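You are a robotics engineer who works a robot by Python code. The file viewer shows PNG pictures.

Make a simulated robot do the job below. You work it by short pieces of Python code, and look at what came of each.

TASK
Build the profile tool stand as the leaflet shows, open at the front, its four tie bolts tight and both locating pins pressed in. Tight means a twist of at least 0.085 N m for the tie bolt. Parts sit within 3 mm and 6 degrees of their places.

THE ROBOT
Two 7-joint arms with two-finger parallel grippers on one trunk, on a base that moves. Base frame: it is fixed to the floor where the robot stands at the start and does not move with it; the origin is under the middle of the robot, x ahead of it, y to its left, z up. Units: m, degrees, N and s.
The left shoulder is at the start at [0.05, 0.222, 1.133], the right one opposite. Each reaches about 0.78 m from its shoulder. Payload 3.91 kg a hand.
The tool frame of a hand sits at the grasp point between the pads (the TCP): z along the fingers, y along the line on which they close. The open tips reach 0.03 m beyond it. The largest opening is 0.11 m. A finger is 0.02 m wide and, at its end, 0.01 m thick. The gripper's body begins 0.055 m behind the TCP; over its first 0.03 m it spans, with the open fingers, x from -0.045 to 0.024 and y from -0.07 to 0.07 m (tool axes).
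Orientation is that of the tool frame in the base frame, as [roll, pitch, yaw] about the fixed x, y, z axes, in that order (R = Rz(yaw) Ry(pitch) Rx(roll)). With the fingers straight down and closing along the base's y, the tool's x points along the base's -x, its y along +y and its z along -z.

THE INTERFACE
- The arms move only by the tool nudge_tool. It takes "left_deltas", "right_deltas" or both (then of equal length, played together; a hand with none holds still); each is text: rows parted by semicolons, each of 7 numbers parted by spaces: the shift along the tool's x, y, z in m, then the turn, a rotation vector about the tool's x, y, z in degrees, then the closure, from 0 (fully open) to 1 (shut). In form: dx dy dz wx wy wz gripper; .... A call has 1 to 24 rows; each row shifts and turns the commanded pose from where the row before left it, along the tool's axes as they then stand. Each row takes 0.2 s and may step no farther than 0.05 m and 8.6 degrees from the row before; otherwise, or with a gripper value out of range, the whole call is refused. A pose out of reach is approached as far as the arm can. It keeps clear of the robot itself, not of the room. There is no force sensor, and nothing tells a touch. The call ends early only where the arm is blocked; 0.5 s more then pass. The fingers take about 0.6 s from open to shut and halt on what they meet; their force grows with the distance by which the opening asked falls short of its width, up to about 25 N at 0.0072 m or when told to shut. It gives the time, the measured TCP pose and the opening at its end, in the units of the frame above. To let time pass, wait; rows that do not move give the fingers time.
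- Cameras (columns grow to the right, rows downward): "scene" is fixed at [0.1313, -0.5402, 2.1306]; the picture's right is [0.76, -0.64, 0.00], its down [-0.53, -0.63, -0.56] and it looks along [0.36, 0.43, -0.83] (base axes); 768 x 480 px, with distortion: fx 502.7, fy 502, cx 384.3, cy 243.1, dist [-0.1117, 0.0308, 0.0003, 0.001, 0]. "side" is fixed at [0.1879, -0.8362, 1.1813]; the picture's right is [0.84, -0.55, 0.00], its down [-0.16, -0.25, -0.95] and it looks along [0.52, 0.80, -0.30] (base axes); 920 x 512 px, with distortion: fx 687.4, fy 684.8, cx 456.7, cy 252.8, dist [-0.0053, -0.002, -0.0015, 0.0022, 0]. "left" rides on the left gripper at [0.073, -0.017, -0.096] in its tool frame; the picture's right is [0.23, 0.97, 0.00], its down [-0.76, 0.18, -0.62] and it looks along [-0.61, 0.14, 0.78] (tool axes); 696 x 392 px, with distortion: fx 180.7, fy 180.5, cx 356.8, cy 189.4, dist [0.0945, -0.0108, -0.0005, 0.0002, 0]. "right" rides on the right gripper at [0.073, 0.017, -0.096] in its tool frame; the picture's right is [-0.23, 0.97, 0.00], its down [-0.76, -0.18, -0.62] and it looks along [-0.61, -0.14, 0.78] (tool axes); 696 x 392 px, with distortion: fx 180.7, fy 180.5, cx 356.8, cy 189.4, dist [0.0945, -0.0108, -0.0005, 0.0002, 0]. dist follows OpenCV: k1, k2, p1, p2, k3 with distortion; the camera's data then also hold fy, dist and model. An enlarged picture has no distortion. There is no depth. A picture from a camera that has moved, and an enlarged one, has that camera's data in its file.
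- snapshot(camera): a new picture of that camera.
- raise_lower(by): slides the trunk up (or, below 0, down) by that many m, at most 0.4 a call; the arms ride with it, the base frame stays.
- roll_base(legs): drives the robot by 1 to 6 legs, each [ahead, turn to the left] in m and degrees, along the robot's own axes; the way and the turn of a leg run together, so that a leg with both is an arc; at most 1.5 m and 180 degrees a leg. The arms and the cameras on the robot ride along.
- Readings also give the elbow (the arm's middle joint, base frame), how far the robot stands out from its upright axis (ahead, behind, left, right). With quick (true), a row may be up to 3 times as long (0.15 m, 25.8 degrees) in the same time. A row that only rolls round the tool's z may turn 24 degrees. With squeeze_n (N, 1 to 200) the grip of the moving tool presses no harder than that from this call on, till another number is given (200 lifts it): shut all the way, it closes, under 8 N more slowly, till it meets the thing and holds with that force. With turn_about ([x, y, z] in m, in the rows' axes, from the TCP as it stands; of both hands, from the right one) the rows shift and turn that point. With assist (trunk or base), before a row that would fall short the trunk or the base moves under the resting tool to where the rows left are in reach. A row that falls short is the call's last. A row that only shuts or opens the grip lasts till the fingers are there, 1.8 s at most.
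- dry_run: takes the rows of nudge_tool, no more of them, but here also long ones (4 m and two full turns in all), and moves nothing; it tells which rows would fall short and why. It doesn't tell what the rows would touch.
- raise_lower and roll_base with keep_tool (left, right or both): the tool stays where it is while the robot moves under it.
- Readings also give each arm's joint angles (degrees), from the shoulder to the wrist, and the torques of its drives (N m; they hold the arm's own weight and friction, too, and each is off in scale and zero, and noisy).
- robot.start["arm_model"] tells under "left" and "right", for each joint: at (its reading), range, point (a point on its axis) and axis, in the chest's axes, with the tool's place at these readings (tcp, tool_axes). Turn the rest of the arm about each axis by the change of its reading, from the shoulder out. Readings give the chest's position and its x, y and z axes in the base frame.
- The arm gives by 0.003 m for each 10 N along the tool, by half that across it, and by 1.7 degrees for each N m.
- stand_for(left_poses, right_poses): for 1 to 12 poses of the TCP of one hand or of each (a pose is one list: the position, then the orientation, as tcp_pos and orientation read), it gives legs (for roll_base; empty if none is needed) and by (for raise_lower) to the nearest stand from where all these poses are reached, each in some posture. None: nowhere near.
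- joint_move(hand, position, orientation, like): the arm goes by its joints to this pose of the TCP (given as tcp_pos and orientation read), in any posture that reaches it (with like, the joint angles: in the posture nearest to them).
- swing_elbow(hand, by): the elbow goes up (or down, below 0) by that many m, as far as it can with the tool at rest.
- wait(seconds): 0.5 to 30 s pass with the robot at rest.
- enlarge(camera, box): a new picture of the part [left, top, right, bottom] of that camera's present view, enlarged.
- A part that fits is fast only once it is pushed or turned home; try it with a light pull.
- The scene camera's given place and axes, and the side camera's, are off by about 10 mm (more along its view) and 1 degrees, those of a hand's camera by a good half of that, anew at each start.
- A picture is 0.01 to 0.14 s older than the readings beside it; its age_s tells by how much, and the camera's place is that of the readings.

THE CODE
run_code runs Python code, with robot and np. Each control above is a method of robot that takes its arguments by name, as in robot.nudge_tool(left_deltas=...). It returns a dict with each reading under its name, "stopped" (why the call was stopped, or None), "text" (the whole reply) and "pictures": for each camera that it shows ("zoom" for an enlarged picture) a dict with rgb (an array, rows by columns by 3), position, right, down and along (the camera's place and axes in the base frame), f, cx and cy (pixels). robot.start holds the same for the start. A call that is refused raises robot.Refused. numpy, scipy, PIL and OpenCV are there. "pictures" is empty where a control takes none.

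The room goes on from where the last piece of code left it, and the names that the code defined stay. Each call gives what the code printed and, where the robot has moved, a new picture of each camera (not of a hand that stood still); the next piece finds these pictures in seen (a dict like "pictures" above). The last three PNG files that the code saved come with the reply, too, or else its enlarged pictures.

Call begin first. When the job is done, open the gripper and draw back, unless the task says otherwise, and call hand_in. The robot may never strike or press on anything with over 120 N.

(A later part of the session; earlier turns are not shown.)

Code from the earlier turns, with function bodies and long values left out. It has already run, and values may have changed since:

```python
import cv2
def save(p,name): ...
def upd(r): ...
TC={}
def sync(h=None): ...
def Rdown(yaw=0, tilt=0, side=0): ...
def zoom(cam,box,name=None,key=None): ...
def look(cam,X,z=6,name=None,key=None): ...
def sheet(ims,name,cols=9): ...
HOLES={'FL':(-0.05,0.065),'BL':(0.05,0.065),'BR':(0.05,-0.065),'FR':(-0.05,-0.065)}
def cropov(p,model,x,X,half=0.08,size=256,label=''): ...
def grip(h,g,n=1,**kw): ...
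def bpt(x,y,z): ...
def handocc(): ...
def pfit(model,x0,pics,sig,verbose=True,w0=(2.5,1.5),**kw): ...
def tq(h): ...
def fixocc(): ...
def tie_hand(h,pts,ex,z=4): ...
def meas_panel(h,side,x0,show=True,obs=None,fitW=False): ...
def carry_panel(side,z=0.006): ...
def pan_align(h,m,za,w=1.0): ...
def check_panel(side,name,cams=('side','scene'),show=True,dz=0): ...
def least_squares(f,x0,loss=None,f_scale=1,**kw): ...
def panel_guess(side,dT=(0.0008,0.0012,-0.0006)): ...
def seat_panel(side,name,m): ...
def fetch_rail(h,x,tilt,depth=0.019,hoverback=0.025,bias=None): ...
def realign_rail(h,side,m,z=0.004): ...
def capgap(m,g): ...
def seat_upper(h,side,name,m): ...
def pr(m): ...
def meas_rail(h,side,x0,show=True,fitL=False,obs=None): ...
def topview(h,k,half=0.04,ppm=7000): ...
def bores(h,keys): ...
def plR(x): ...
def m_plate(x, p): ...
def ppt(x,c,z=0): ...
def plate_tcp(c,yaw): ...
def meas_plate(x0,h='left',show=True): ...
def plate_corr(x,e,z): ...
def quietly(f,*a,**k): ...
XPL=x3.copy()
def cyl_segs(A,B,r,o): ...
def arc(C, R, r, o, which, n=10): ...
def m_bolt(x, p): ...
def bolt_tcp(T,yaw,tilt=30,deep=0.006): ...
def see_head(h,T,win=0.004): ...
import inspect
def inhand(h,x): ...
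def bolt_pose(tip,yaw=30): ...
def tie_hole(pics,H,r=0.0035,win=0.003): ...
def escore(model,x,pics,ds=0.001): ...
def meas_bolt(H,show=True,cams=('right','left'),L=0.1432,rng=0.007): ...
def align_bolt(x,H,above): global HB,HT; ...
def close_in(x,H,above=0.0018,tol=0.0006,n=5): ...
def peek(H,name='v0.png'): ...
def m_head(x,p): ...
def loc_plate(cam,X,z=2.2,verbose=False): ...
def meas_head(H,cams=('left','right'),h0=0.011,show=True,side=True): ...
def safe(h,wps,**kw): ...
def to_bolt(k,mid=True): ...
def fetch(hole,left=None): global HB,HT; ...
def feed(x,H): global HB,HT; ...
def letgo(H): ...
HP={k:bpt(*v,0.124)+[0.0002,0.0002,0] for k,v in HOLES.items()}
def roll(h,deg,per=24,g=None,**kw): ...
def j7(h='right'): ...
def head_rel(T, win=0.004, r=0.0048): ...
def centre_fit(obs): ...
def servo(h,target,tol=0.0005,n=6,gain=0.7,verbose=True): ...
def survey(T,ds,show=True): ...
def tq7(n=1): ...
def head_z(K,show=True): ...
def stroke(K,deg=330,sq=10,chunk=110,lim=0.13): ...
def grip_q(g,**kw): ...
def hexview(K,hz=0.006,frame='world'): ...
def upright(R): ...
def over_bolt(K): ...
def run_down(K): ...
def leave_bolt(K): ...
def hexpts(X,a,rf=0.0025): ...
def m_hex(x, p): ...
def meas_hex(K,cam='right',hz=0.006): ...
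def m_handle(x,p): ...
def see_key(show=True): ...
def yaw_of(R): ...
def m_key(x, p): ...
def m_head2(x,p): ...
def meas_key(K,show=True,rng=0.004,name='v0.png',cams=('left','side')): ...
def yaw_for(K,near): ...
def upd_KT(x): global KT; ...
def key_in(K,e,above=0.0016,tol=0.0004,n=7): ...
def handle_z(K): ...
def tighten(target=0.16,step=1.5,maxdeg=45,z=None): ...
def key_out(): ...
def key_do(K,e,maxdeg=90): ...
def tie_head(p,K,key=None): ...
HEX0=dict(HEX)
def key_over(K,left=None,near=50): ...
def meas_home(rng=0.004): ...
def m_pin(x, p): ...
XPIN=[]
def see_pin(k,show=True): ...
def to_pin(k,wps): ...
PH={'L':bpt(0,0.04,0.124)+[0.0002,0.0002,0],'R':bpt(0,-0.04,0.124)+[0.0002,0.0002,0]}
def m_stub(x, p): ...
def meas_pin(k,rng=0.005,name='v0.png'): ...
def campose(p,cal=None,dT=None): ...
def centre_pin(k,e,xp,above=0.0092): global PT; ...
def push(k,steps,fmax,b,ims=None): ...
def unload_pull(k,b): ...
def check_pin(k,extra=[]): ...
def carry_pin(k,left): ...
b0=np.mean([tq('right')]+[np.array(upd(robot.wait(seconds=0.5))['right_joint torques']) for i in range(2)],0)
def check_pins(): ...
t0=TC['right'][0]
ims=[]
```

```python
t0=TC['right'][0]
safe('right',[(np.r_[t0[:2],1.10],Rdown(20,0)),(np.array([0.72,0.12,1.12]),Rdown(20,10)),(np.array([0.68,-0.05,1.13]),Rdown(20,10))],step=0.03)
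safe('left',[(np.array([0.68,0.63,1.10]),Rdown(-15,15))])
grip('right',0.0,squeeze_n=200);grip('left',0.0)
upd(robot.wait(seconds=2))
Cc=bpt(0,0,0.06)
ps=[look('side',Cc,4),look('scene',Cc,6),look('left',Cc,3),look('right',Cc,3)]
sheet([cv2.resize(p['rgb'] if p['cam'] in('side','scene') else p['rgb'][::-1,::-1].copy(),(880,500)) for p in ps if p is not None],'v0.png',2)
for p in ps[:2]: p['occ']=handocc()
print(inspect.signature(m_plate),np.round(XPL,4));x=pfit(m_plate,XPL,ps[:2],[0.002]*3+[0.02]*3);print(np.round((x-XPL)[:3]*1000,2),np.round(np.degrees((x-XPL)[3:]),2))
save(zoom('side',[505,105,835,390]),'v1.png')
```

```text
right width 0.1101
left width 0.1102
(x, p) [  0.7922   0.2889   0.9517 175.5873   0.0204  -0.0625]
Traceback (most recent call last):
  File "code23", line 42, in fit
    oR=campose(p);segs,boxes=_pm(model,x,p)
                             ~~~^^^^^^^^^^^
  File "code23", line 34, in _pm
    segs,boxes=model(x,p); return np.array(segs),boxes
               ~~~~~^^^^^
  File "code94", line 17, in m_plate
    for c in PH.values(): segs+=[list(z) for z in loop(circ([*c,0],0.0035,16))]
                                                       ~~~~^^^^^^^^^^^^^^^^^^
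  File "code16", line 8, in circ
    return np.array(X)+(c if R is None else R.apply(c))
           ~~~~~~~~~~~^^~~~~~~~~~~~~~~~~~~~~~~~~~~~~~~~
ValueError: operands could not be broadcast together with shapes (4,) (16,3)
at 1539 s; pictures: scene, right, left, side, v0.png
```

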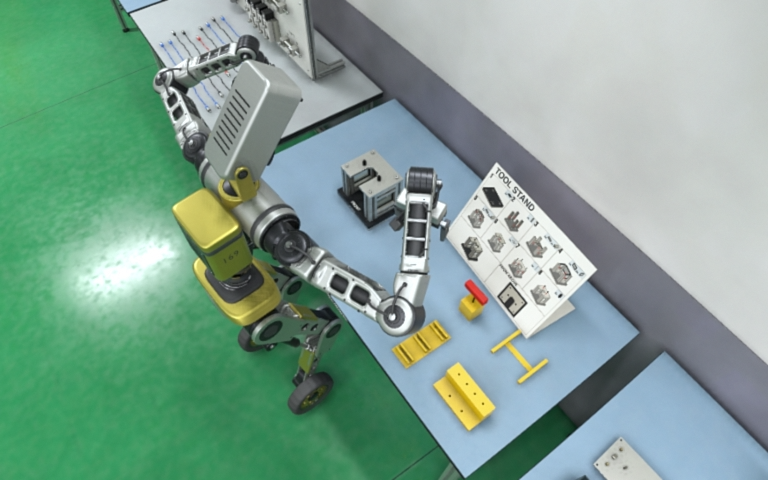

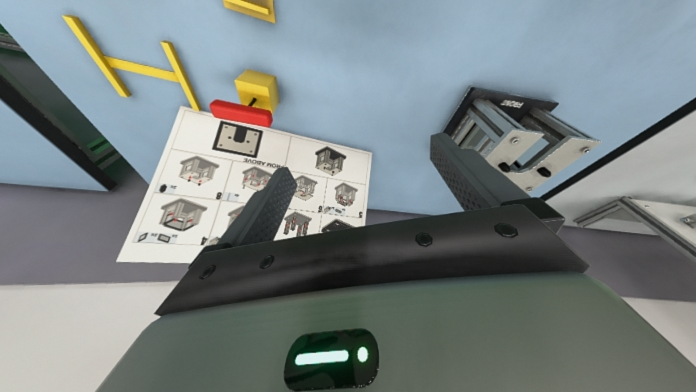

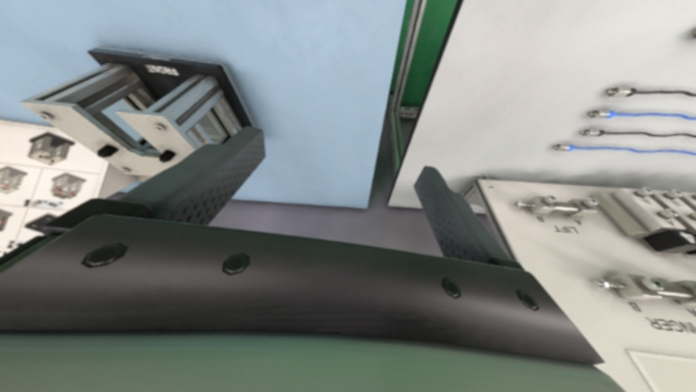

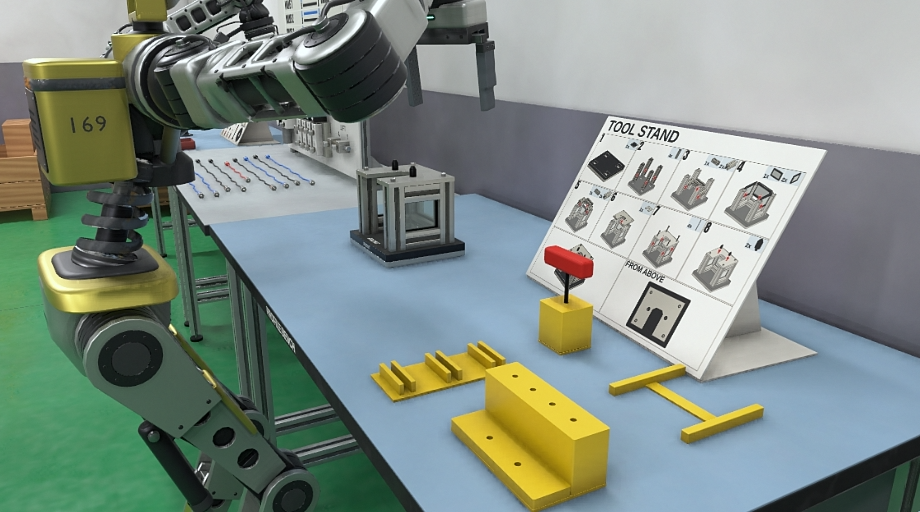

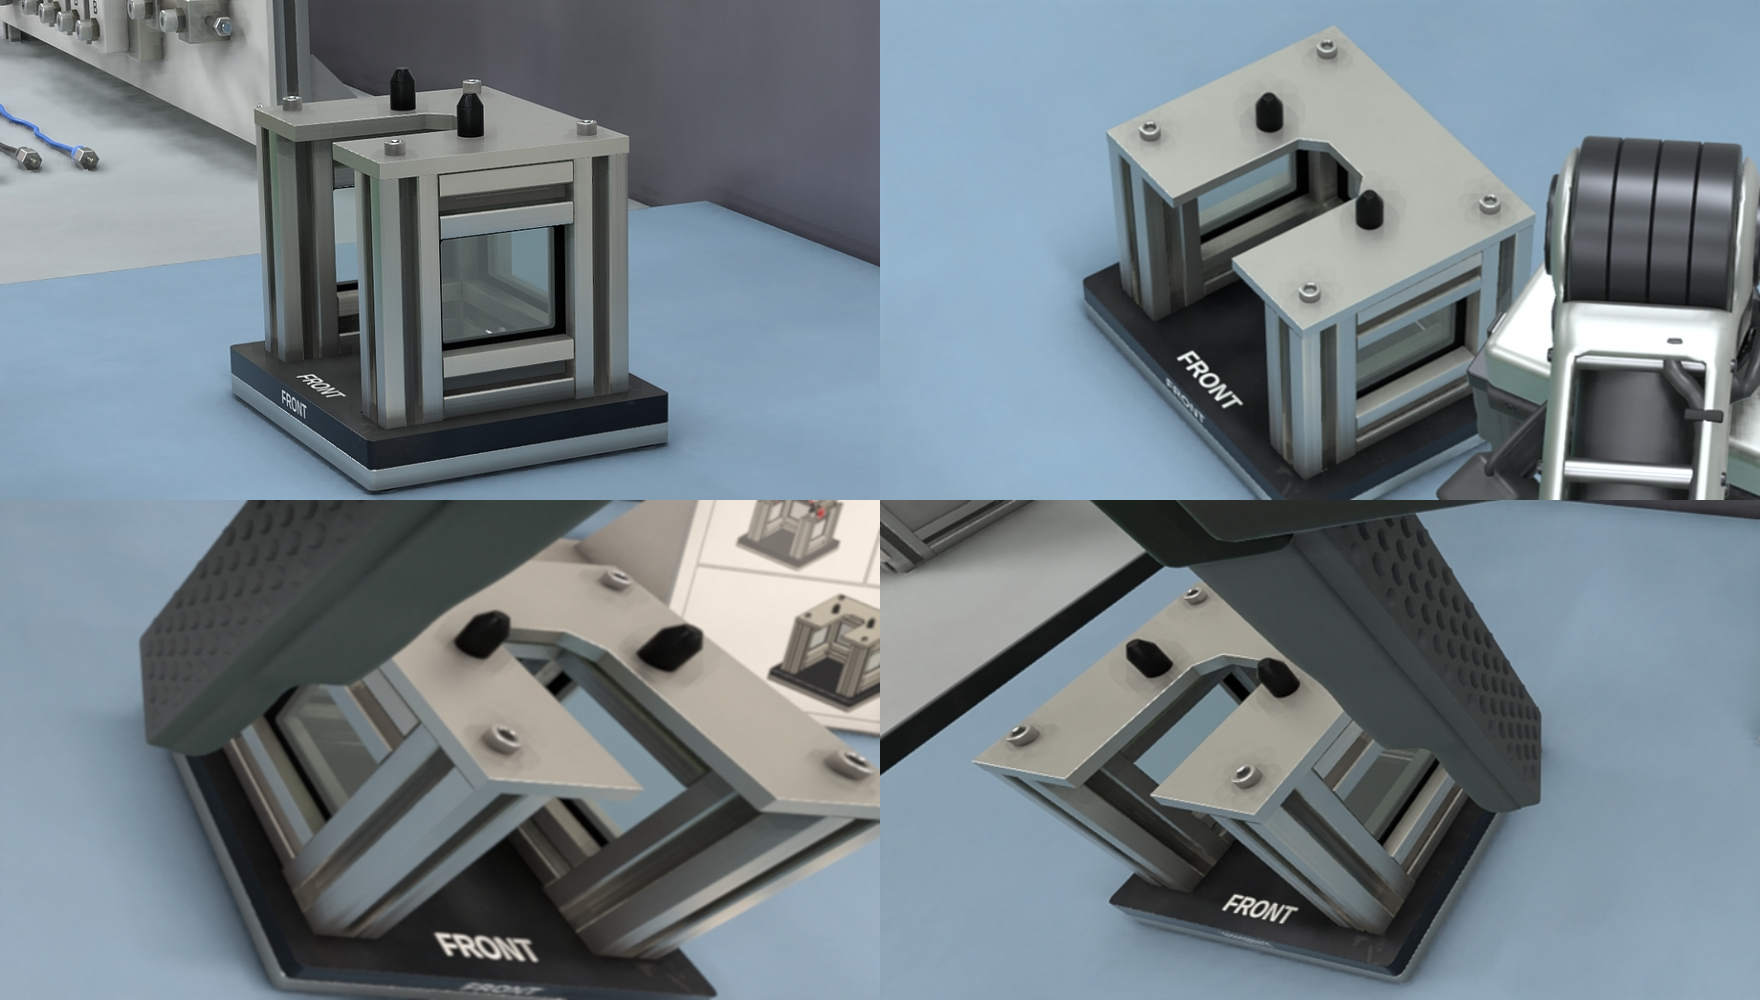

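```python
PINH=PH;PH={**HOLES,'pl':(0,0.04),'pr':(0,-0.04)}
x=pfit(m_plate,XPL,ps[:2],[0.002]*3+[1.0]*3);print('plate moved mm',np.round((x-XPL)[:3]*1000,2),'deg',np.round((x-XPL)[3:],2))
lf=look('right',np.array([0.905,-0.03,0.86]),6)
a=look('side',bpt(0,-0.075,0.06),6)
sheet([cv2.resize(a['rgb'],(920,512)),cv2.resize(lf['rgb'][::-1,::-1].copy(),(920,512))],'v0.png',2)
```

```text
fit [('side', 571, 1049, 0.24), ('scene', 756, 984, 0.07)]
plate moved mm [-0.32 -0.45  0.03] deg [ 0.18 -0.06  0.01]
at 1539 s; pictures: v0.png
```

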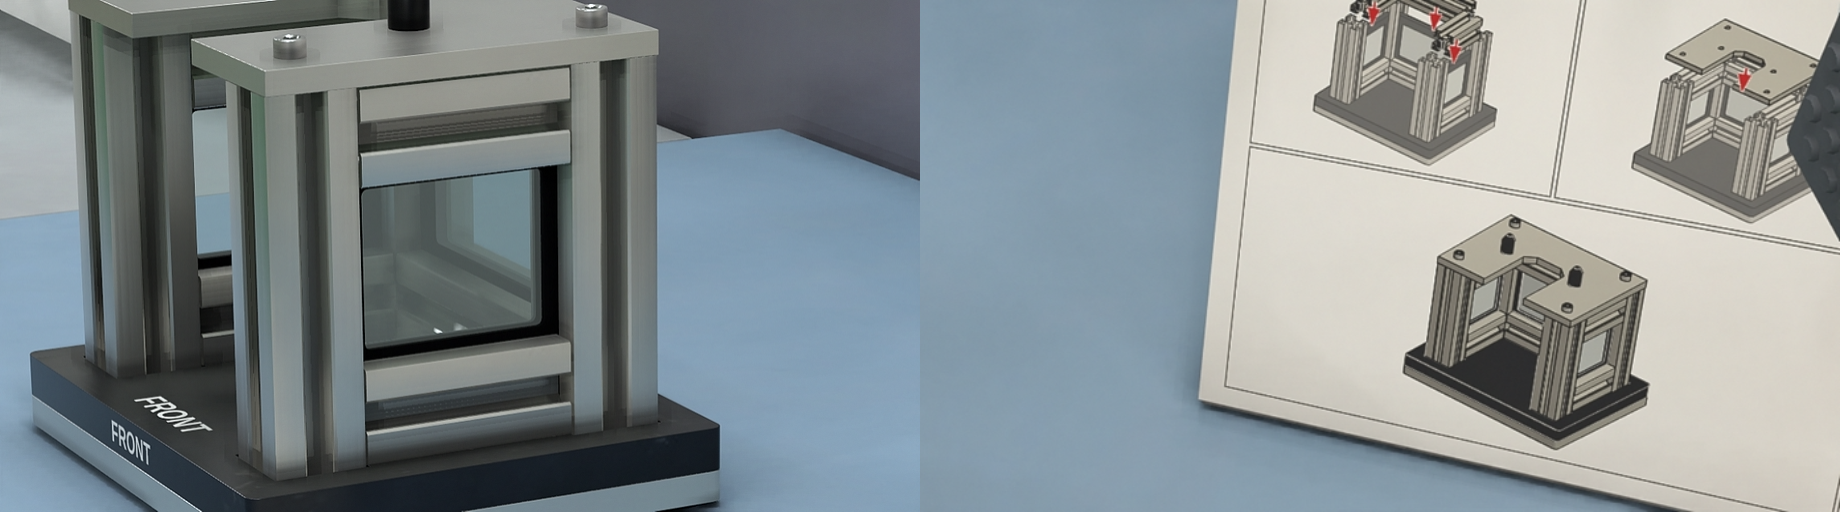

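Request:
hand_in()

```text
Handed in.
```

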